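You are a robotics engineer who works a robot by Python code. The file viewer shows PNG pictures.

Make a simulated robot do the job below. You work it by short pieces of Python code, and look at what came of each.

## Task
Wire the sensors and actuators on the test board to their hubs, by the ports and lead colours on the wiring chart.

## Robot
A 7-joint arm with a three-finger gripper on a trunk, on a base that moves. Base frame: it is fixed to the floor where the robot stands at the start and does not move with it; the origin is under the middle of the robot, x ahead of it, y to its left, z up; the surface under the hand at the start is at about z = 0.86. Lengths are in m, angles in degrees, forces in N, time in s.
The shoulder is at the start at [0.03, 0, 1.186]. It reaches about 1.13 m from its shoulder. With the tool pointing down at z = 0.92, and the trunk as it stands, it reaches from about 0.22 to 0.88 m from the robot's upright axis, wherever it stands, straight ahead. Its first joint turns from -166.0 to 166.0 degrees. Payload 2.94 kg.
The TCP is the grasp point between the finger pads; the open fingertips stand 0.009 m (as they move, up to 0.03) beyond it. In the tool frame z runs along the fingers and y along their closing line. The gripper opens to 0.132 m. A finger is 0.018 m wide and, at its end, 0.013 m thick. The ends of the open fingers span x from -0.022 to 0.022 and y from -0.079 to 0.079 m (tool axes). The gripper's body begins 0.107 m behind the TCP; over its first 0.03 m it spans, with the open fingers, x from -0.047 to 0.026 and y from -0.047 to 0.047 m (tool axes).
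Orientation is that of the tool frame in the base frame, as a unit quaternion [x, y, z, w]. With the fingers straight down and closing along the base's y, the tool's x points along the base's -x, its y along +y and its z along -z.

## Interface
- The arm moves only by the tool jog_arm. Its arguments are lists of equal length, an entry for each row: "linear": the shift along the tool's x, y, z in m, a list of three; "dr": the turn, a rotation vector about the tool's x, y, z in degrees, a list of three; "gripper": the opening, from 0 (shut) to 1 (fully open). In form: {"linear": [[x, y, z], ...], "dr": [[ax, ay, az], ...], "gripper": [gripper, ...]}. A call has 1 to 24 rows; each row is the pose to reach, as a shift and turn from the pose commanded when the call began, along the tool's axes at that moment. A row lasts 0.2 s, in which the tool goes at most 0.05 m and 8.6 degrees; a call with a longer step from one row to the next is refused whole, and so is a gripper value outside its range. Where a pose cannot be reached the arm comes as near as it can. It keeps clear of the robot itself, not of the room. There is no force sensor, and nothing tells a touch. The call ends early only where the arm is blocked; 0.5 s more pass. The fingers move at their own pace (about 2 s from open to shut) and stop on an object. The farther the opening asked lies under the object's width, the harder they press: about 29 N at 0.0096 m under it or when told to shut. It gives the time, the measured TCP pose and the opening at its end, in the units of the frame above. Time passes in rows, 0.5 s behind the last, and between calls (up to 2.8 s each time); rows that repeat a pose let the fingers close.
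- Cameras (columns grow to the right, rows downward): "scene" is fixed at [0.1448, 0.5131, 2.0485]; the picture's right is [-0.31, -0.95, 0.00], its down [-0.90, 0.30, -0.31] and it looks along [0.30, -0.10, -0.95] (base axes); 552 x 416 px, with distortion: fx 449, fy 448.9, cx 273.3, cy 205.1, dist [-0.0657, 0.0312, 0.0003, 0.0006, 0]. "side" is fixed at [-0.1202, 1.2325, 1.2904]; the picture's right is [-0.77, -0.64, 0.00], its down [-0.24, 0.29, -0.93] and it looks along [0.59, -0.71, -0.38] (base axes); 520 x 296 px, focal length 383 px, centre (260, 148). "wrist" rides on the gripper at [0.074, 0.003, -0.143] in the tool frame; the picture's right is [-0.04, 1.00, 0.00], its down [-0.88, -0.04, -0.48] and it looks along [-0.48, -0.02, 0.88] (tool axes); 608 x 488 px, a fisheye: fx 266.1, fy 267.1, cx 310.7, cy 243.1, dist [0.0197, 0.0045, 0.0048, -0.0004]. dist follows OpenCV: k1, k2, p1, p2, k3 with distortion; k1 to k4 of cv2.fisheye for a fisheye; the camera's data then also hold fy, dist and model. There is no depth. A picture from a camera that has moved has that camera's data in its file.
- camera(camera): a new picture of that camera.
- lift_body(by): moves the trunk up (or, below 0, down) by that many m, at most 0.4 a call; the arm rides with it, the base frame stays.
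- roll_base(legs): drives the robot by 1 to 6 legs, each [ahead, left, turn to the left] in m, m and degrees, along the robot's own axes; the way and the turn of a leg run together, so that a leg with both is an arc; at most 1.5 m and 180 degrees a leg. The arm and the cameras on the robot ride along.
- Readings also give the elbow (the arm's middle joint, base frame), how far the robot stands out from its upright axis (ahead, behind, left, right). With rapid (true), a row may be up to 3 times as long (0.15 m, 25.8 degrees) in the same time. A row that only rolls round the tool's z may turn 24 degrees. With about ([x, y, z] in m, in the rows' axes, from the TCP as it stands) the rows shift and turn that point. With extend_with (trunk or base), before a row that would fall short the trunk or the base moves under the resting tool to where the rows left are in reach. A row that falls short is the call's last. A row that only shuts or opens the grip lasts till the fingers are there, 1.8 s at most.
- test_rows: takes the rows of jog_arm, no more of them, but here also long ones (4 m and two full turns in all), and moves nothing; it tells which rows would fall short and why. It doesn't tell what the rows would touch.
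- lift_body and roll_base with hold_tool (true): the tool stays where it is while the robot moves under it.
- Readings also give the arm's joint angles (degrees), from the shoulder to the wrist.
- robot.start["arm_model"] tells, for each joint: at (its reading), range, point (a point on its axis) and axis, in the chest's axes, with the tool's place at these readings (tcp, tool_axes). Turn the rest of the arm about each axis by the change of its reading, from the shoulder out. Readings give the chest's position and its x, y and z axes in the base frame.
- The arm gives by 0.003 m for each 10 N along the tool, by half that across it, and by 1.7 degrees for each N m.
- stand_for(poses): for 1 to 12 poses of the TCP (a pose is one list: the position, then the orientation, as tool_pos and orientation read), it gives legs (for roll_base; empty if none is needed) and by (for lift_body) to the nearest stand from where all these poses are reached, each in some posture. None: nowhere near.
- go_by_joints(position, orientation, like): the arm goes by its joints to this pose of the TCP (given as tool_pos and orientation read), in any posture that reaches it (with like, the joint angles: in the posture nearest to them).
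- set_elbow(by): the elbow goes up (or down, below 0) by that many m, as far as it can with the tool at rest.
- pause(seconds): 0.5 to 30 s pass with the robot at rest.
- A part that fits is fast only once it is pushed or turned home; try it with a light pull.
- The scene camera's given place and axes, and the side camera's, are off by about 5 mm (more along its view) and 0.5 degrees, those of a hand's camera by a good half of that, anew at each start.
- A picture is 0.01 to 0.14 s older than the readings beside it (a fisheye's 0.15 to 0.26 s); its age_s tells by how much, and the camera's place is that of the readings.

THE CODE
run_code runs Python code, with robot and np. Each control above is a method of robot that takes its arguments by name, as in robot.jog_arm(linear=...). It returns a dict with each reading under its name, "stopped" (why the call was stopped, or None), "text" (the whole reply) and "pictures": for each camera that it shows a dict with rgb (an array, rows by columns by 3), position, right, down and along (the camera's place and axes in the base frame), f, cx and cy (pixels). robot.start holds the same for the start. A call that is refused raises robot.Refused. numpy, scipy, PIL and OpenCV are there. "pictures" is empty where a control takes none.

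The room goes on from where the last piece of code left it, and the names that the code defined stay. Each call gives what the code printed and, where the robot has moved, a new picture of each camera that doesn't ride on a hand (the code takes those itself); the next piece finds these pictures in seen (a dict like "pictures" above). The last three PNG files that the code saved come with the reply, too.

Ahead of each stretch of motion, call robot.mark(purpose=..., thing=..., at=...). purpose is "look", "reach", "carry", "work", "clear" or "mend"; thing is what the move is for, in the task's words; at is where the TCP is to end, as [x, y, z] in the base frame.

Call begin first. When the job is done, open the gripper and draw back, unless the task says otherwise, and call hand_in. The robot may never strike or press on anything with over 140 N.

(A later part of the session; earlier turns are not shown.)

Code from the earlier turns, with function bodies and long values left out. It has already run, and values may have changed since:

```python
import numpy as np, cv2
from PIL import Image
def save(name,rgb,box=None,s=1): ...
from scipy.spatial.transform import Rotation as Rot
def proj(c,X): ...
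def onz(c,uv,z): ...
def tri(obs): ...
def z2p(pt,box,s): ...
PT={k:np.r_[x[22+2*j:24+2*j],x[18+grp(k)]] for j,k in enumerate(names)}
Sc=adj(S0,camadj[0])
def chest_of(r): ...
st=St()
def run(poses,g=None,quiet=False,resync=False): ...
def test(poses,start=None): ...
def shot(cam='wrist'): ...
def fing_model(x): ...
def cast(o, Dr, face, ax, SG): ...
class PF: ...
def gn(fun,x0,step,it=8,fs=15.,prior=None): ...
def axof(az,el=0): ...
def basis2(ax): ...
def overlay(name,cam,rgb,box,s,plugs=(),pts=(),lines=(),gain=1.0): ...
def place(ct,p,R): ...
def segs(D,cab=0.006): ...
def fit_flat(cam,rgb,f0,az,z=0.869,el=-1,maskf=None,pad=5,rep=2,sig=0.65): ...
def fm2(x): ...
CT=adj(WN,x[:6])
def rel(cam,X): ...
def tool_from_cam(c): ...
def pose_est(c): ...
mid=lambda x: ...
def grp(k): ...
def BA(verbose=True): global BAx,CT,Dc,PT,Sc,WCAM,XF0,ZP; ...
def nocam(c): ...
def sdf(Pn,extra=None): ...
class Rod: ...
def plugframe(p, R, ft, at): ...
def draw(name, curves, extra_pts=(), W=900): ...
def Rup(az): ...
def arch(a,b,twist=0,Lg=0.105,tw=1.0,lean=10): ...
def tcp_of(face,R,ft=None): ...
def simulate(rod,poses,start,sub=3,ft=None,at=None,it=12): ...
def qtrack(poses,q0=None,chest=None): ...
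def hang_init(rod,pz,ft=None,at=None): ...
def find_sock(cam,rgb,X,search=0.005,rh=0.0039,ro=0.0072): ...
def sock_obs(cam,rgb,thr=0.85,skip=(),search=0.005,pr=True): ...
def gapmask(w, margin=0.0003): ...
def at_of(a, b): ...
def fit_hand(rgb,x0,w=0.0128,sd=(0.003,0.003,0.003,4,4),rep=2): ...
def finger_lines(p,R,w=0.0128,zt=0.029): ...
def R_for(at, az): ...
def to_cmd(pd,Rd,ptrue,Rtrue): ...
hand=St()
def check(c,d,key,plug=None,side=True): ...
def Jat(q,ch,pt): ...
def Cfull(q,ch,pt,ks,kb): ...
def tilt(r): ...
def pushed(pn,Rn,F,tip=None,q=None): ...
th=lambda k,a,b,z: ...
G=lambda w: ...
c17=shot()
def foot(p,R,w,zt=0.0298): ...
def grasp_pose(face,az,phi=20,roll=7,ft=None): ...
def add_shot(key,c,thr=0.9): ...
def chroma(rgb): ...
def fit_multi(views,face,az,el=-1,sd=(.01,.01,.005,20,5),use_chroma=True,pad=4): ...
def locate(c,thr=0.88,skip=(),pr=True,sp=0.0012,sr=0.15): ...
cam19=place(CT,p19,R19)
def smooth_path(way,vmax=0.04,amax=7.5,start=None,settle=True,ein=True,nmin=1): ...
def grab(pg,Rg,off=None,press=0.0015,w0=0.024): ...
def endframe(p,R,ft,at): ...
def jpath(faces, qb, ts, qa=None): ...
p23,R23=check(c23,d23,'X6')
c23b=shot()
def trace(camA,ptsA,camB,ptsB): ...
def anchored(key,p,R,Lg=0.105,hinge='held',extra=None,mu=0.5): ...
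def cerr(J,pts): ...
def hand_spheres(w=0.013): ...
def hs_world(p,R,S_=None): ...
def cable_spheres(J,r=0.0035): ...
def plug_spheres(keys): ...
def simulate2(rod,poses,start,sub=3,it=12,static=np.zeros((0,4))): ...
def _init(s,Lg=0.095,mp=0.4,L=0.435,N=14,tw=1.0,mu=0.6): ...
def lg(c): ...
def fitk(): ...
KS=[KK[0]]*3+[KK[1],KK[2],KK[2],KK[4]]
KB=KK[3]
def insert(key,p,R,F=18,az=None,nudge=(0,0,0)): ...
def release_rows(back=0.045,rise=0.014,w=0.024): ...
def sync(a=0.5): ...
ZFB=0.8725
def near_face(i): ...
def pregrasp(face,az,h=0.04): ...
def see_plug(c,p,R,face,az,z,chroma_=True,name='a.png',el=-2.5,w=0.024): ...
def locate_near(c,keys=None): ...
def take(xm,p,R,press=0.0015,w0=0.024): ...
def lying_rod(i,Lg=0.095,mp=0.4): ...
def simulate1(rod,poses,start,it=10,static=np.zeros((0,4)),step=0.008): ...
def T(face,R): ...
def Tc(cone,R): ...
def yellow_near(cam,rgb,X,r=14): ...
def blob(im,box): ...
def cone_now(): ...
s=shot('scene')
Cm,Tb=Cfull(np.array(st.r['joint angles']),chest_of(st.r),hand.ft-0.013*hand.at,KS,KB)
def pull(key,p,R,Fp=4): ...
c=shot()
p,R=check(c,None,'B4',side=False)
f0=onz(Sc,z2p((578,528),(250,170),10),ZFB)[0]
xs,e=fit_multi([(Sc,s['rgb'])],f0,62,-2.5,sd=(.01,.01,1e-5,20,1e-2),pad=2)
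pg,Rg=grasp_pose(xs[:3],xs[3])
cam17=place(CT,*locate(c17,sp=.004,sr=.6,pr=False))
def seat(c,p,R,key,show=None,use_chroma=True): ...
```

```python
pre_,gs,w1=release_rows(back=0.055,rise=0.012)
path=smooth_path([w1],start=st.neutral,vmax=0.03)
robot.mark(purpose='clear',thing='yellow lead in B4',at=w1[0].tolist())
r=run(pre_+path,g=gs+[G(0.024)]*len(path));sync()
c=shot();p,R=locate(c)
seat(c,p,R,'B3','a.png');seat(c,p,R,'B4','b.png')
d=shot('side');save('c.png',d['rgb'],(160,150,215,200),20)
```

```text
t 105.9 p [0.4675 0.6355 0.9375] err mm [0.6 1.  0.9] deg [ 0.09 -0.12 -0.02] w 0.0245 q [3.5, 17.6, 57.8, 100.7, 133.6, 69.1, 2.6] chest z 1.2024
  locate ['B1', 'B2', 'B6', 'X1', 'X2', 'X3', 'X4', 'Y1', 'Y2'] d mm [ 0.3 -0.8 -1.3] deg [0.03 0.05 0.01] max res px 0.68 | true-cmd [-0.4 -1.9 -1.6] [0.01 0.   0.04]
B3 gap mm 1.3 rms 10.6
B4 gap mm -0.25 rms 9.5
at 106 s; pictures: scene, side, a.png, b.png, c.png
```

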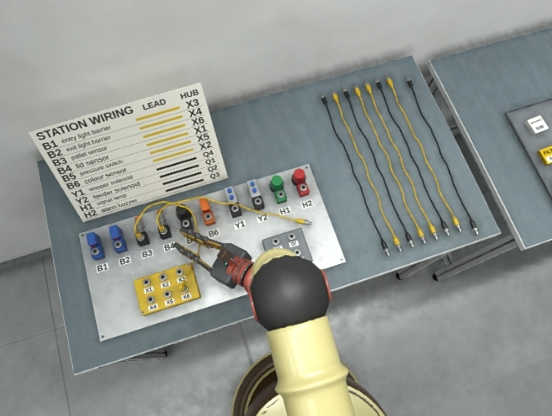

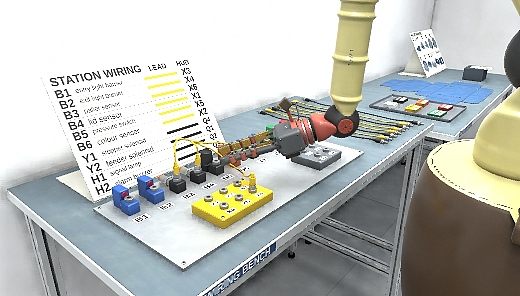

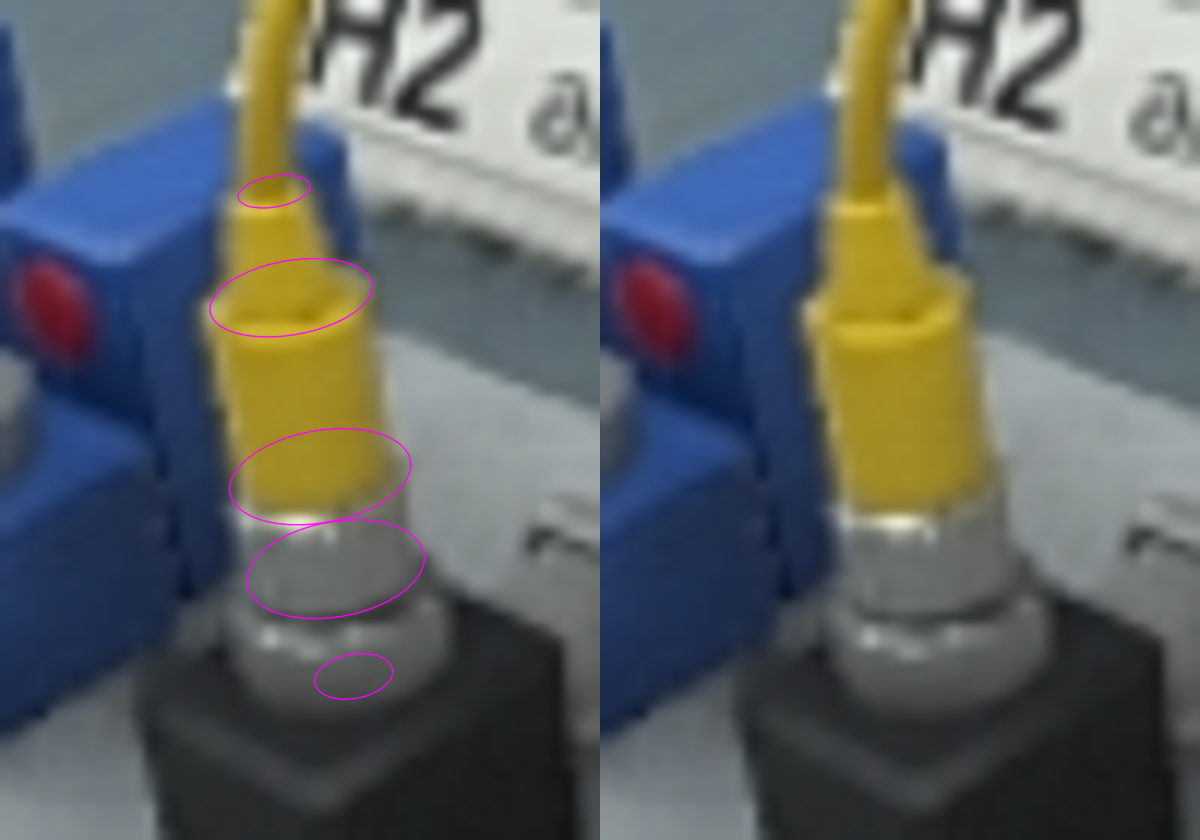

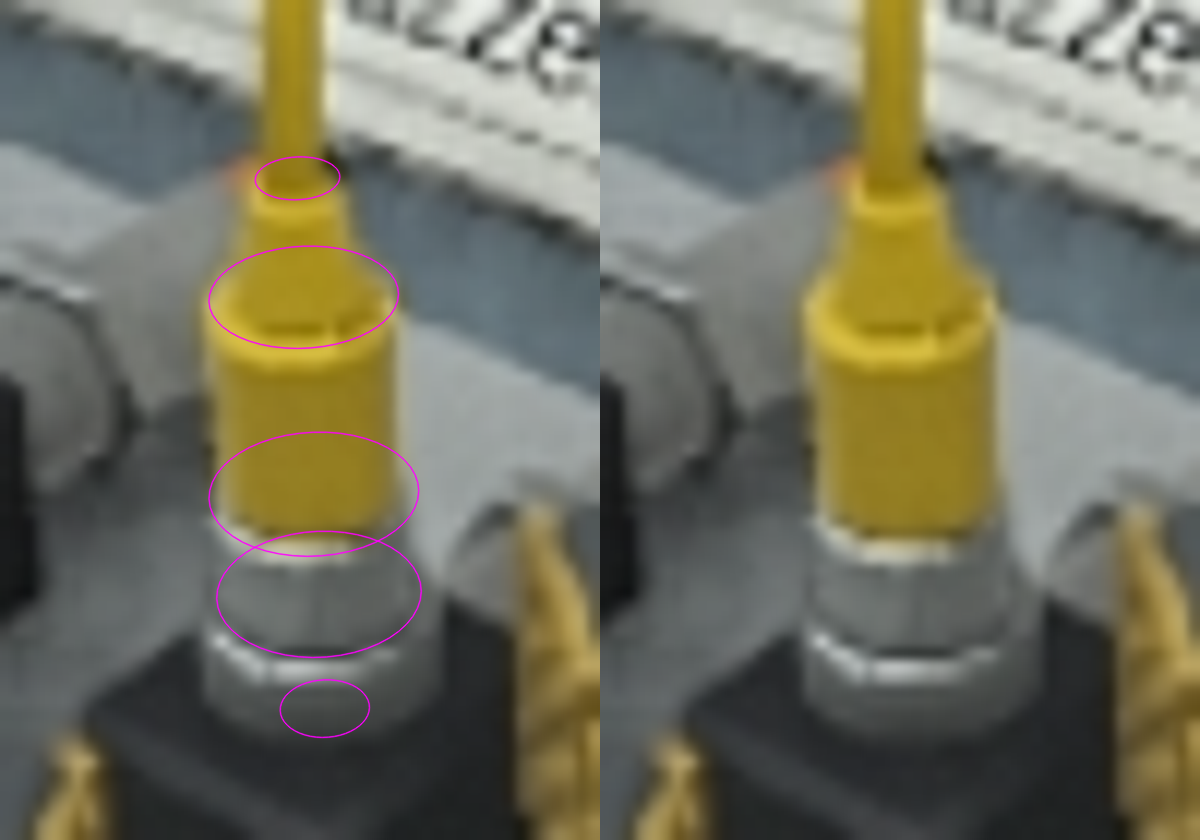

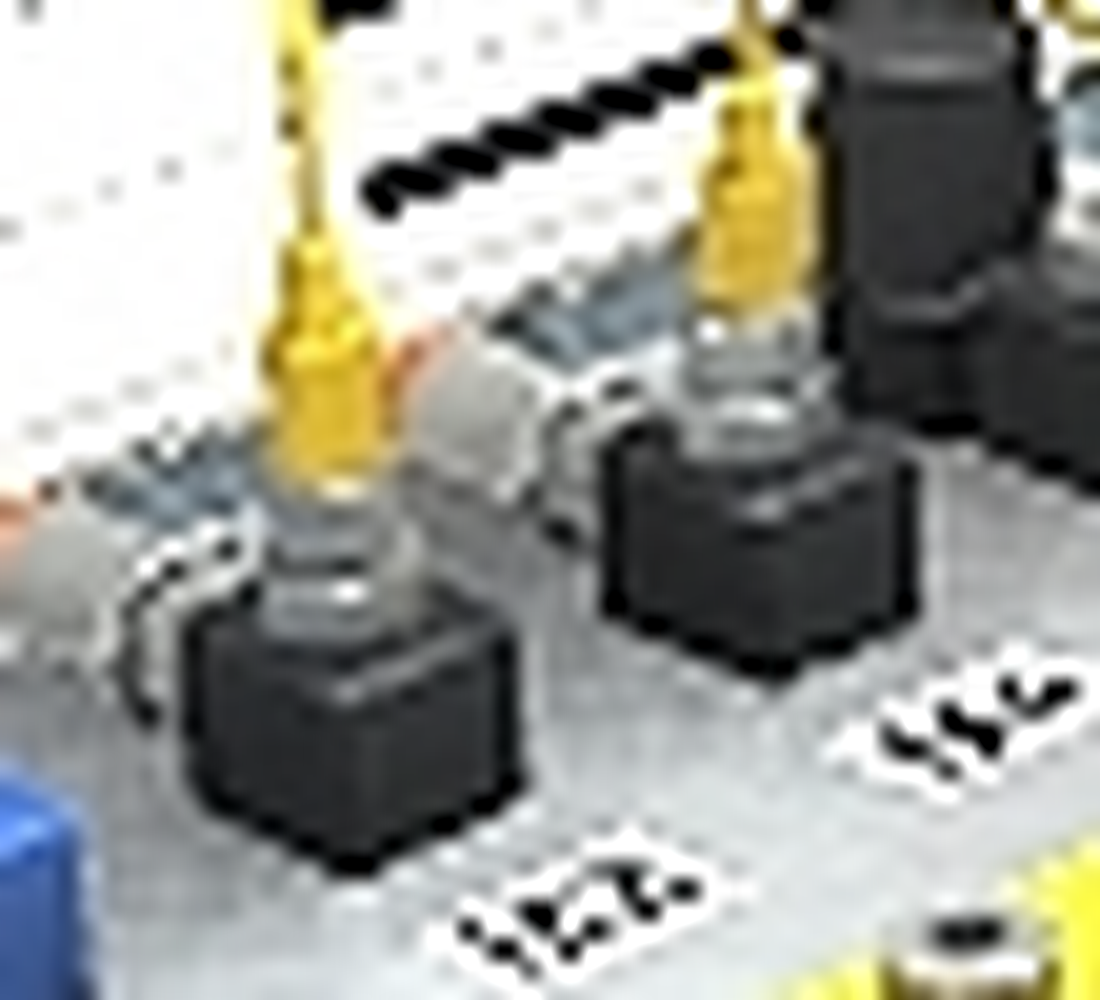

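```python
import inspect
names=['G','axof','at_of','R_pick','R_ins','R_for','T','Tc','tcp_of','cone_now','smooth_path','test','qtrack','sols','jpath','run','sync','shot','locate','locate_near','place','near_face','pregrasp','grasp_pose','see_plug','fit_multi','fit_flat','take','grab','fit_hand','check','insert','pushed','Cfull','pull','release_rows','seat','tilt','save','overlay','foot','proj','onz','tri','z2p','blob']
c=shot();s=shot('scene');d=shot('side')
p,R=locate(c)
for k in ['B3','B4','X6']:
    try: seat(c,p,R,k)
    except Exception as e: print(k,e)
save('a.png',c['rgb'],s=2);save('b.png',s['rgb'],box=(60,0,460,300),s=3.5);save('c.png',d['rgb'],box=(80,40,420,260),s=4)
print(st.r['text'])
```

```text
locate ['B1', 'B2', 'B6', 'X1', 'X2', 'X3', 'X4', 'Y1', 'Y2'] d mm [ 0.3 -0.8 -1.3] deg [0.03 0.05 0.01] max res px 0.65 | true-cmd [-0.4 -1.9 -1.6] [0.01 0.   0.04]
B3 gap mm 1.3 rms 11.4
B4 gap mm -0.09 rms 10.3
X6 gap mm 0.8 rms 27.9
clock: 105.9
tool_pos: [0.4675, 0.6355, 0.9375]
orientation: [0.757, 0.292, 0.546, -0.209]
width: 0.0245
joint angles: [3.5, 17.6, 57.8, 100.7, 133.6, 69.1, 2.6]
elbow: [0.204, 0.4654, 1.433]
joints allow a turn about the tool's z of: [170.0, -180.0]
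trunk travel left (down, up): [-0.268, 0.272]
robot x, y, heading: [-0.1197, 0.4823, 0.1]
stands out: [0.629, 0.288, 0.275, 0.272]
chest position: [-0.1139, 0.4852, 1.2024]
chest axes: [[1.0, 0.0012, -0.0043], [-0.0012, 1.0, -0.0009], [0.0043, 0.0009, 1.0]]
at 106 s; pictures: a.png, b.png, c.png
```

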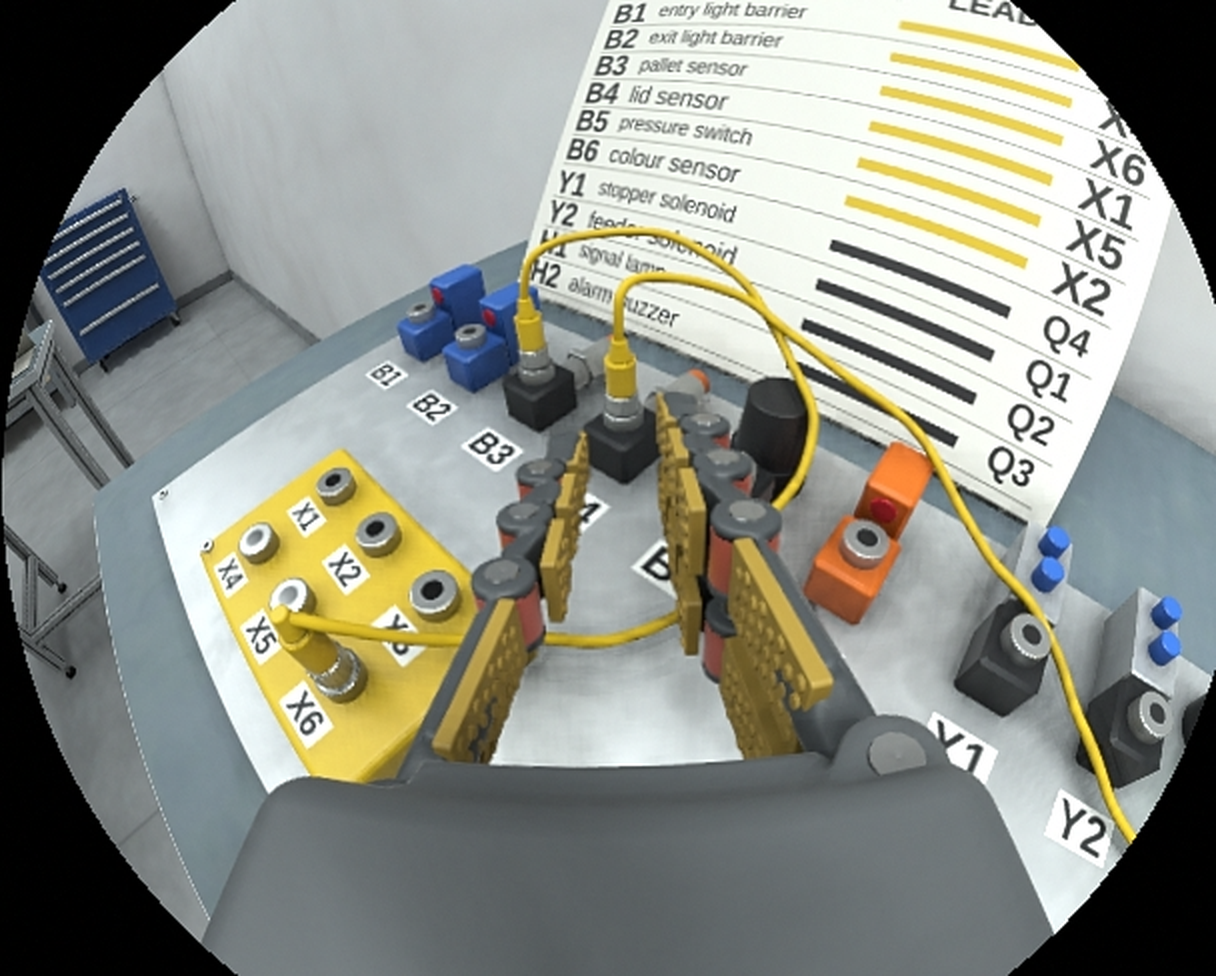

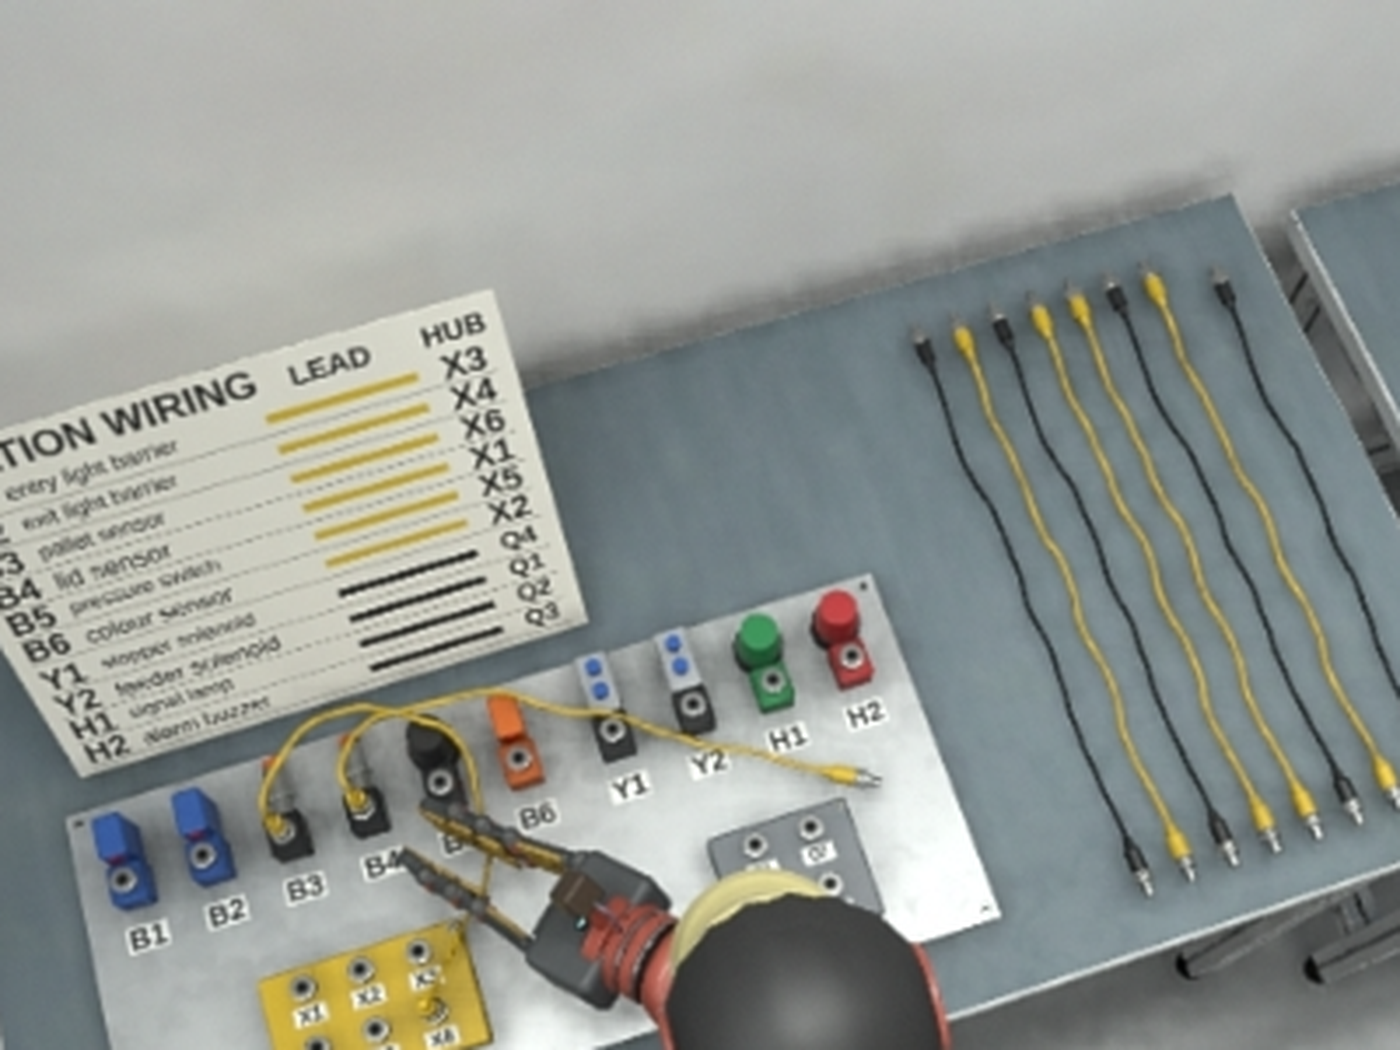

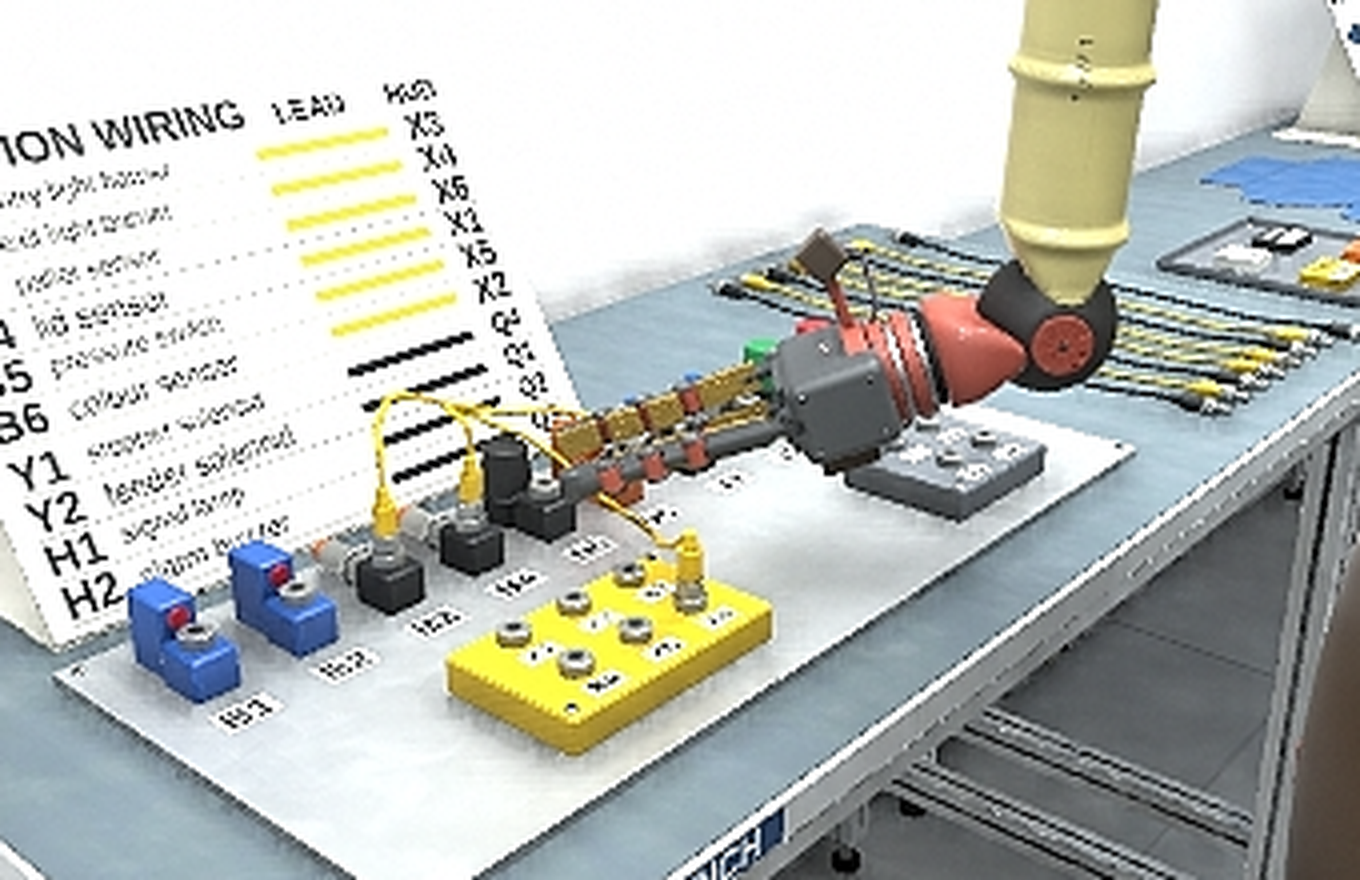

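```python
cs=[c]+[shot() for _ in range(3)]
avg=np.mean([x['rgb'].astype(float) for x in cs],0)
cam=place(CT,p,R)
ims=[]
for k in ['B3','B4','X6']:
    u=proj(cam,PT[k]+[0,0,.012])[0].astype(int);box=(u[0]-22,u[1]-32,u[0]+22,u[1]+28)
    ims.append(overlay(None,cam,avg,box,12,gain=1.3))
Image.fromarray(np.hstack(ims)).save('a.png')
ims=[]
for k in ['B3','B4','X6']:
    u=proj(cam,PT[k]+[0,0,.012])[0].astype(int);box=(u[0]-22,u[1]-32,u[0]+22,u[1]+28)
    ims.append(overlay(None,cam,avg,box,12,[(PT[k],np.array([0,0,1.]))],gain=1.3))
Image.fromarray(np.hstack(ims)).save('b.png')
print(np.abs(cs[0]['rgb'].astype(float)-cs[1]['rgb']).mean())
```

```text
4.104745245542134
at 106 s; pictures: a.png, b.png
```

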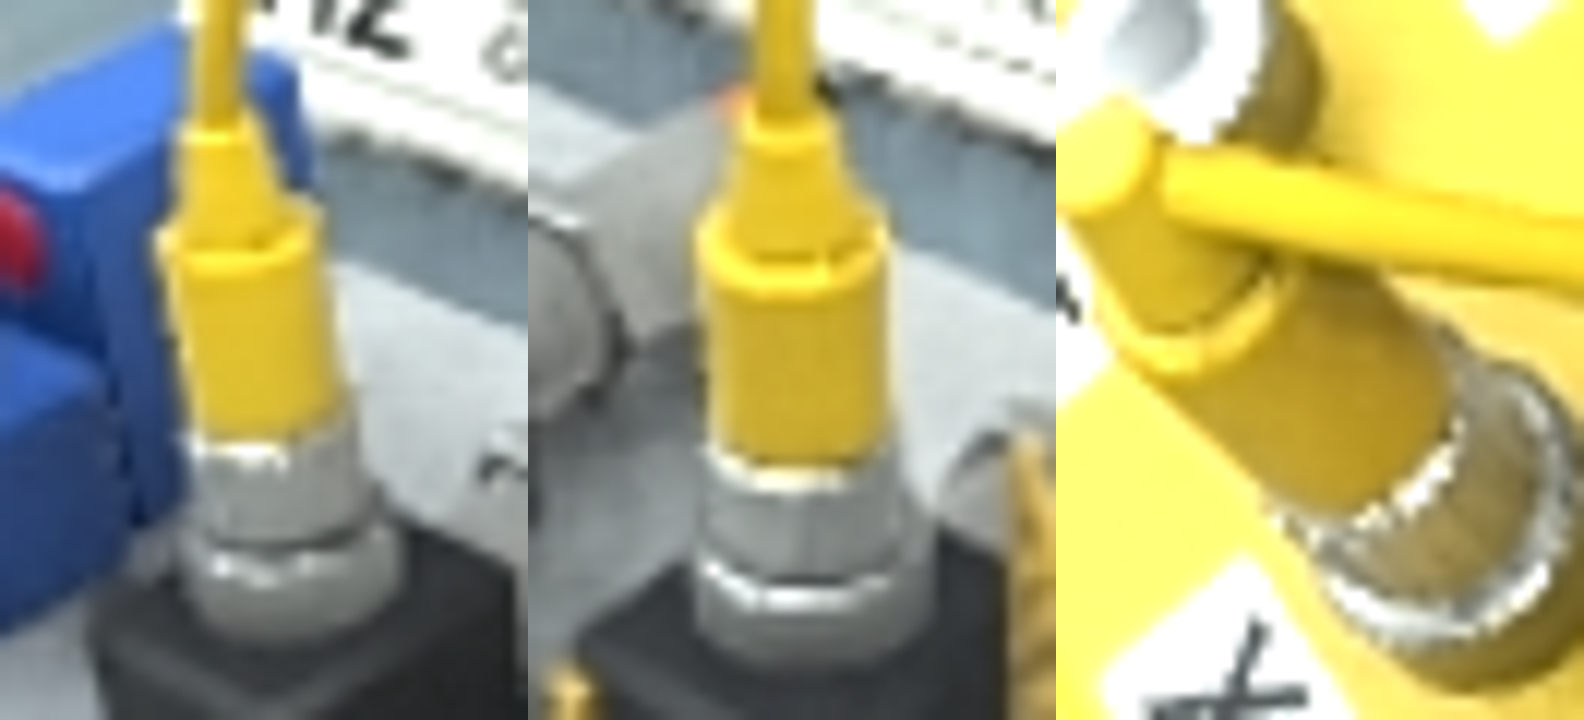

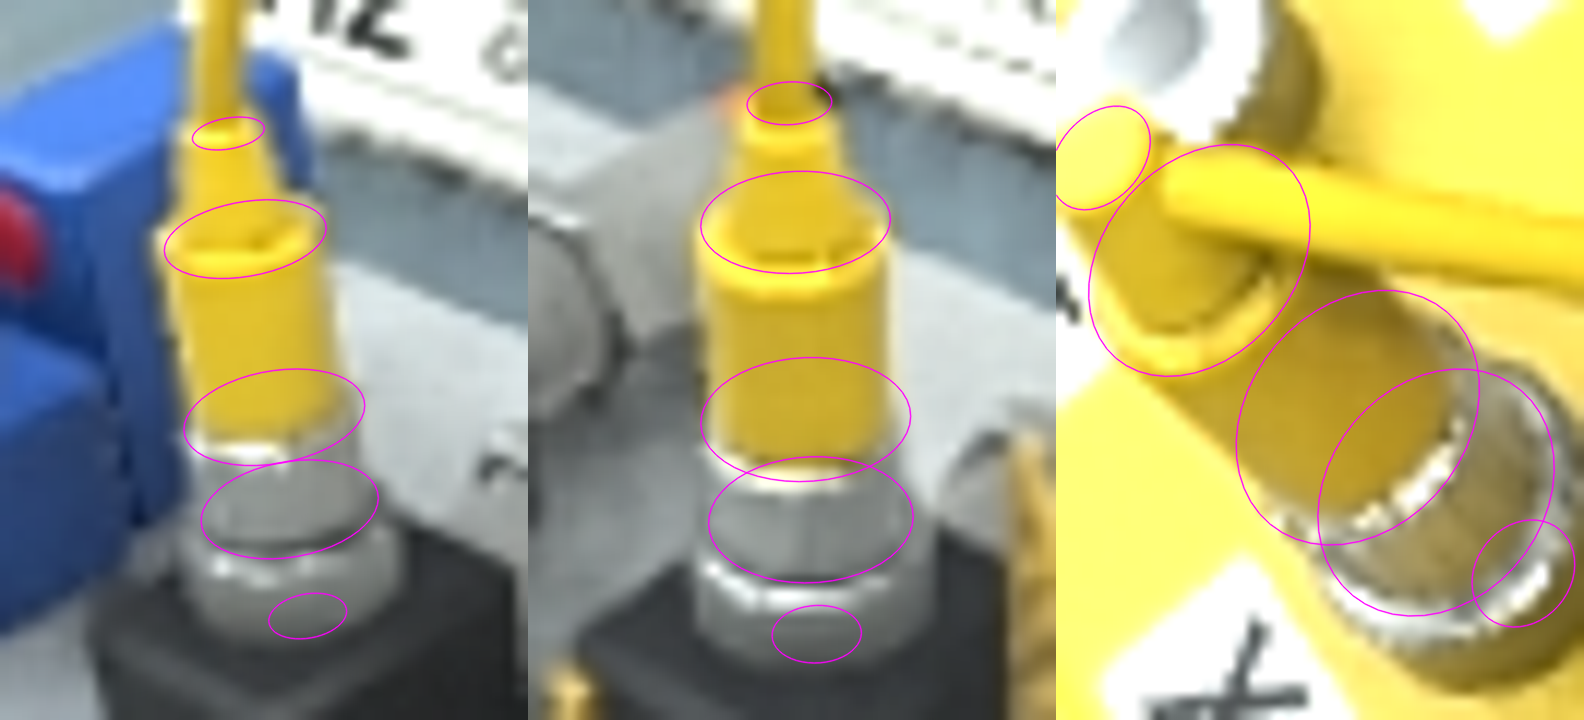

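```python
at3=at_of(33,0);ft3=np.array([0,0,0.025])-0.0195*at3
for az in (36,40,44):
    R3=R_for(at3,az);p3=PT['B3']+[0,0,0.0012]-R3@ft3
    pre=p3-R3[:,2]*0.028
    via=(np.array([0.462,0.695,0.952]),R3)
    path=smooth_path([via,(pre,R3)],vmax=0.03)
    print(az,len(path),p3,pre);print(np.round(qtrack(path+[(p3,R3)])[[0,len(path)//2,-2,-1]],1))
print(test(path))
print(KS,KB)
```

```text
36 7 [0.5149 0.7421 0.9343] [0.4959 0.7283 0.9495]
[[ -0.3  15.6  56.6 102.5 138.1  64.3   3.7   0. ]
 [-14.1  11.8  50.8 104.1 153.7  44.8   7.    0. ]
 [-15.6  13.4  49.9 101.7 154.8  43.2   7.5   0. ]
 [-16.7  17.2  49.6  97.6 155.8  42.5   7.5   0. ]]
40 7 [0.5158 0.741  0.9343] [0.4978 0.7259 0.9495]
[[  0.2  15.9  56.4 102.2 136.7  64.2   3.9   0. ]
 [-11.9  12.7  50.  103.4 146.2  45.1   9.1   0. ]
 [-13.2  14.4  49.1 101.  146.9  43.5   9.9   0. ]
 [-14.6  18.1  48.8  97.  148.2  42.8  10.    0. ]]
44 7 [0.5168 0.7399 0.9343] [0.4999 0.7236 0.9495]
[[  0.6  16.1  56.2 102.  135.3  64.2   4.1   0. ]
 [ -9.8  13.8  49.  102.6 138.7  45.5  11.3   0. ]
 [-11.1  15.6  48.  100.2 139.1  44.   12.5   0. ]
 [-12.7  19.1  47.8  96.4 140.7  43.3  12.5   0. ]]
every row is in reach
[np.float64(2652.536812867261), np.float64(2652.536812867261), np.float64(2652.536812867261), np.float64(1725.0912796106056), np.float64(234.3496848421887), np.float64(234.3496848421887), np.float64(31.40971685746614)] 6991.260140919191
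at 106 s; pictures: scene, side
```

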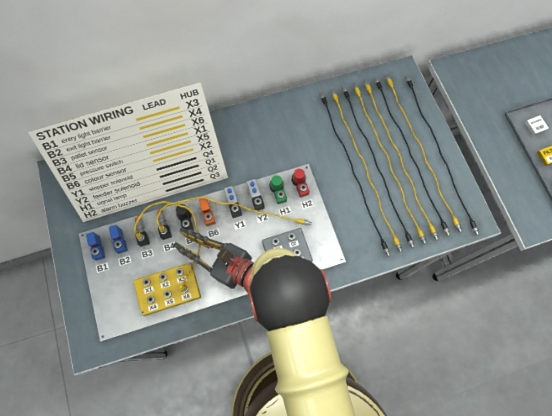

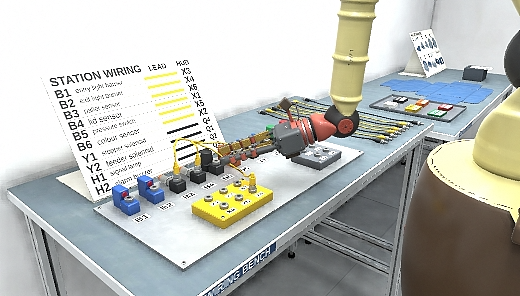

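```python
az=36;R3=R_for(at3,az);p3=PT['B3']+[0,0,0.0012]-R3@ft3;pre=p3-R3[:,2]*0.024+[0,0.0015,0.0015]
path=smooth_path([(np.array([0.464,0.697,0.952]),R3),(pre,R3)],vmax=0.028)
robot.mark(purpose='mend',thing='plug in B3, 1 mm short of home',at=p3.tolist())
r=run(path,g=G(0.024));sync()
c=shot();p,R=locate(c);seat(c,p,R,'B3',show='b.png');seat(c,p,R,'B4')
save('a.png',c['rgb'],s=2)
```

```text
t 107.5 p [0.499  0.7311 0.95  ] err mm [ 0.4 -0.7  1.2] deg [ 0.31 -0.18 -0.08] w 0.0245 q [-15.7, 12.9, 50.3, 101.8, 155.3, 43.7, 7.3] chest z 1.2028
  locate ['B1', 'B2', 'B5', 'B6', 'X1', 'X4', 'Y1'] d mm [-1.2 -0.8 -1. ] deg [-0.1   0.08 -0.11] max res px 0.56 | true-cmd [-2.4 -1.7 -0.5] [ 0.01  0.   -0.22]
B3 gap mm 1.3 rms 11.9
B4 gap mm 3.92 rms 25.4
at 108 s; pictures: scene, side, b.png, a.png
```

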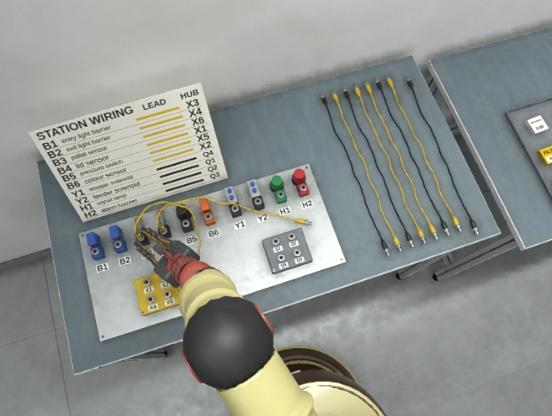

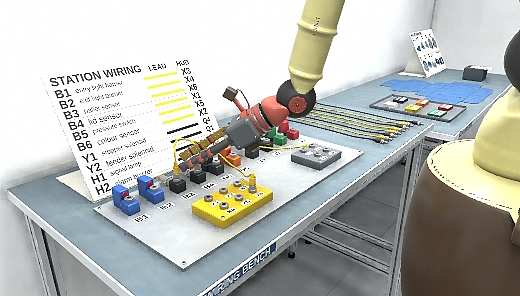

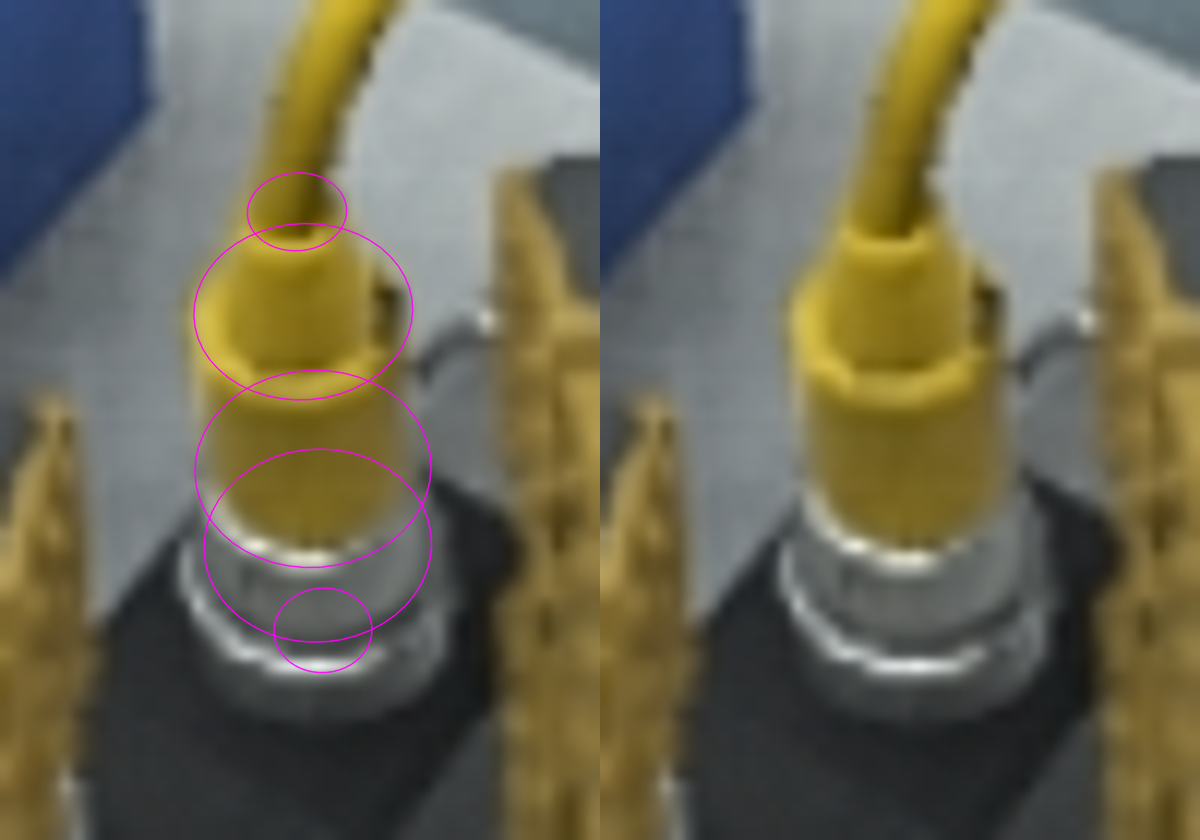

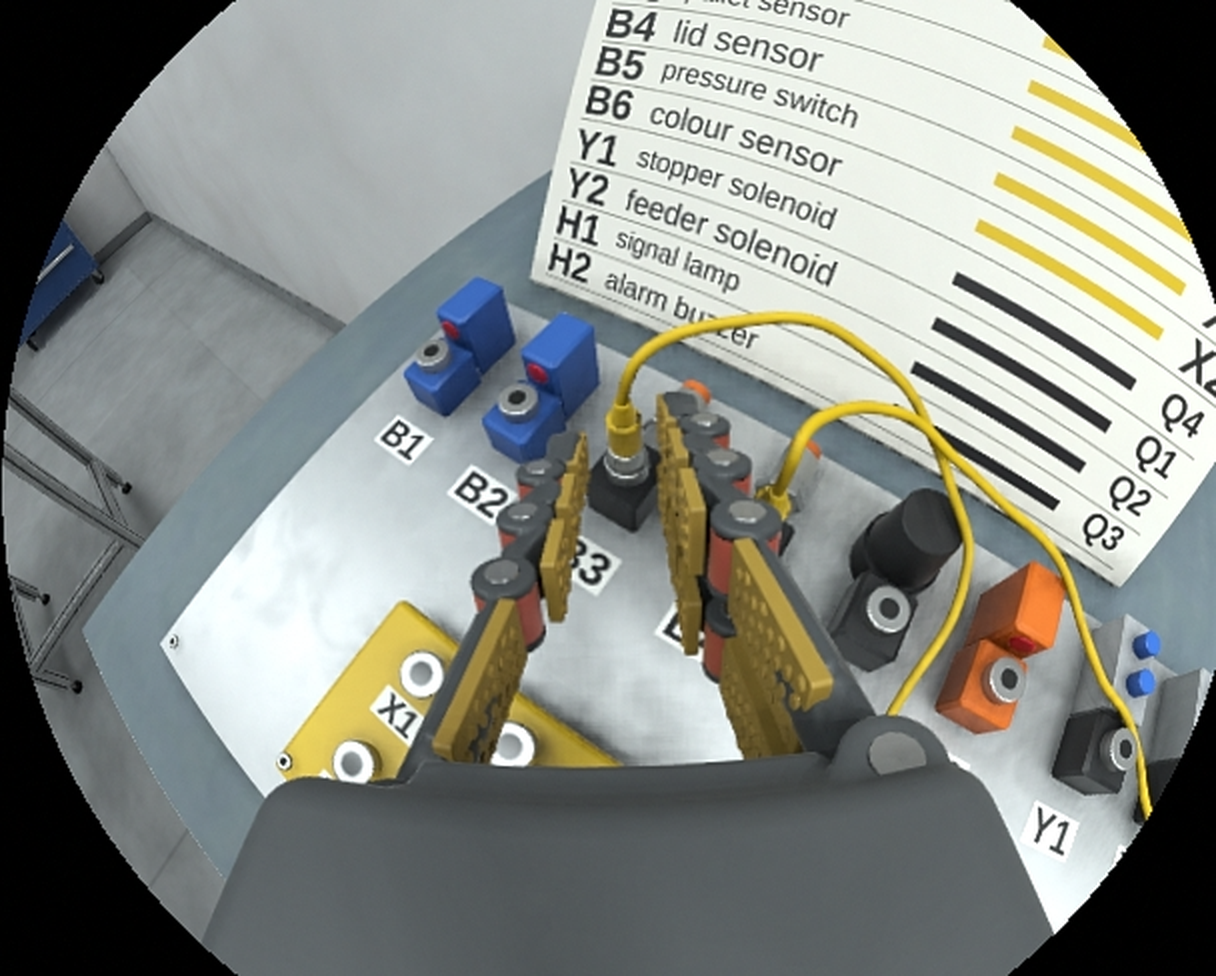

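```python
KL=0.75
def pushed(pn,Rn,F,tip=None,q=None):
    tip=(hand.ft-0.013*hand.at) if tip is None else tip
    Cm,Tb=Cfull(np.array(st.r['joint angles']) if q is None else q,chest_of(st.r),tip,KS,KB);d=-Cm[:,2]*F
    d[:2]*=KL
    R=Rot.from_rotvec(d[3:]).as_matrix()@Rn;return pn+Rn@tip+d[:3]-R@tip,R
hand.ft,hand.at=ft3,at3
Cm,_=Cfull(np.array(st.r['joint angles']),chest_of(st.r),ft3-0.013*at3,KS,KB);print(Cm[:3,2]*1e4,np.degrees(Cm[3:,2]*10))
offp=st.pc-p;Rc=R3@R.T@st.Rc
g3=(p3+offp,Rc)
path=smooth_path([g3],vmax=0.015,settle=False)+[g3,g3]
r=run(path,g=[G(0.024)]*(len(path)-1)+[0.0])
c=shot();p,R=locate(c);seat(c,p,R,'B3',show='b.png');print('face in tool',R.T@(PT['B3']+[0,0,.0013]-p),ft3,tilt(r))
```

```text
[3.7229 1.8903 7.0058] [ 0.5229 -0.8863  0.0131]
t 109.7 p [0.5167 0.7435 0.9339] err mm [-0.6 -0.3 -0.8] deg [-0.27 -0.05  0.22] w 0.0134 q [-16.5, 16.5, 49.7, 98.0, 155.4, 42.3, 7.4] chest z 1.2027
  locate ['B1', 'B2', 'B5', 'B6', 'X1'] d mm [-0.2  1.   0.5] deg [-0.05  0.09 -0.06] max res px 0.12 | true-cmd [-1.2 -0.6 -0.2] [-0.43  0.06  0.1 ]
B3 gap mm 2.77 rms 11.8
face in tool [-0.0172  0.0001  0.0345] [-0.0164  0.      0.0356] (array([0.0046, 0.0022]), array([0.0059, 0.0049]))
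at 110 s; pictures: scene, side, b.png
```

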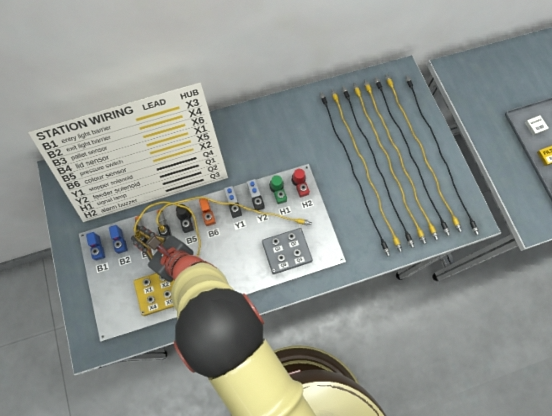

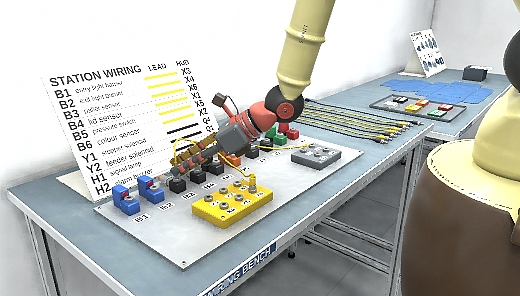

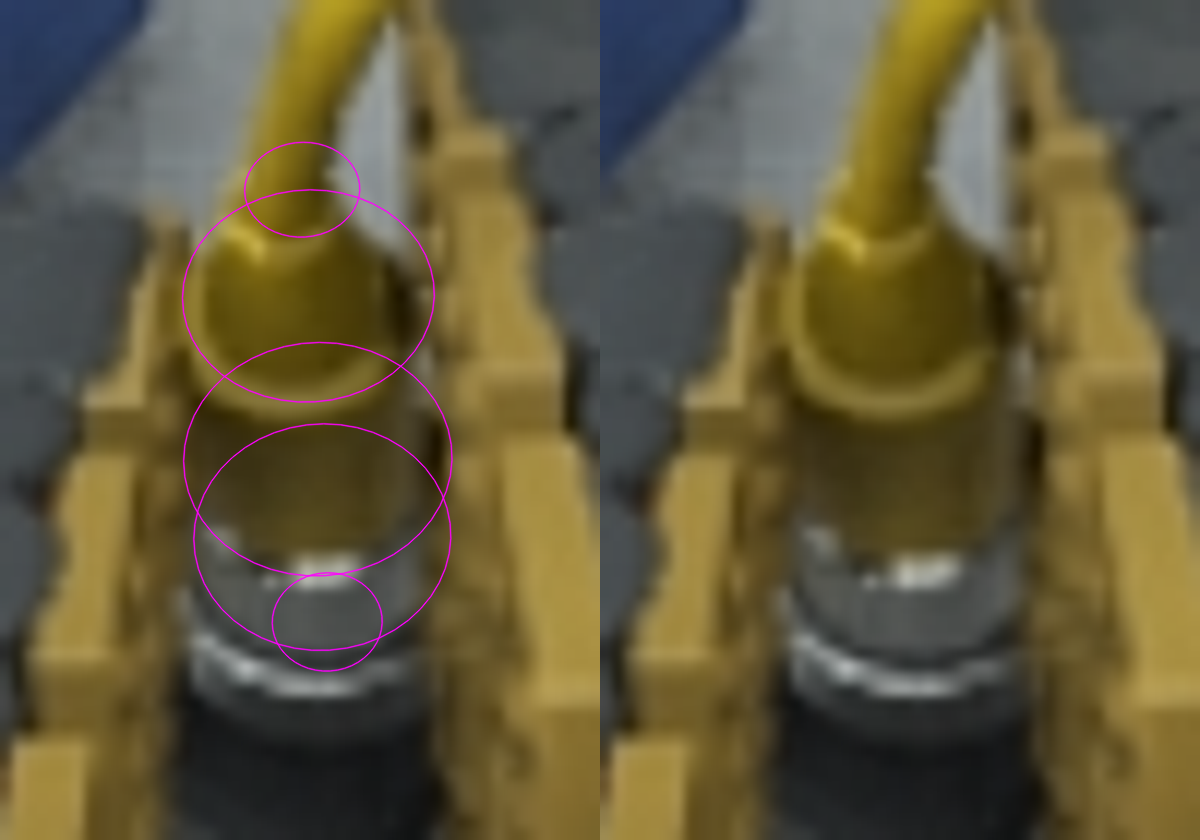

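```python
c0=c;t0=tilt(st.r)[0]
st.neutral=(st.pc-[0,0,0.0013],st.Rc)
r=run([pushed(*st.neutral,F) for F in (3,7,11,14,14,14)]);print('tilt change',np.round((tilt(r)[0]-t0)*1e3,1))
c=shot();p,R=locate(c);print('face in tool',R.T@(PT['B3']-p))
box=(285,195,341,275)
Image.fromarray(np.hstack([overlay(None,CT,x['rgb'],box,12,gain=1.6) for x in (c0,c)])).save('a.png')
```

```text
t 111.0 p [0.5164 0.7426 0.9337] err mm [2.1 0.3 9.8] deg [ 0.71 -1.16 -0.03] w 0.0134 q [-16.4, 17.1, 49.6, 97.4, 155.2, 42.4, 7.8] chest z 1.2029
tilt change [-2.6 -0.5]
  locate ['B1', 'B2', 'B5', 'B6', 'X1'] d mm [0.3 0.4 0.1] deg [-0.02  0.06  0.03] max res px 0.1 | true-cmd [1.9 0.4 9.5] [ 0.63 -1.09  0.02]
face in tool [-0.0173 -0.0002  0.0347]
at 111 s; pictures: scene, side, a.png
```

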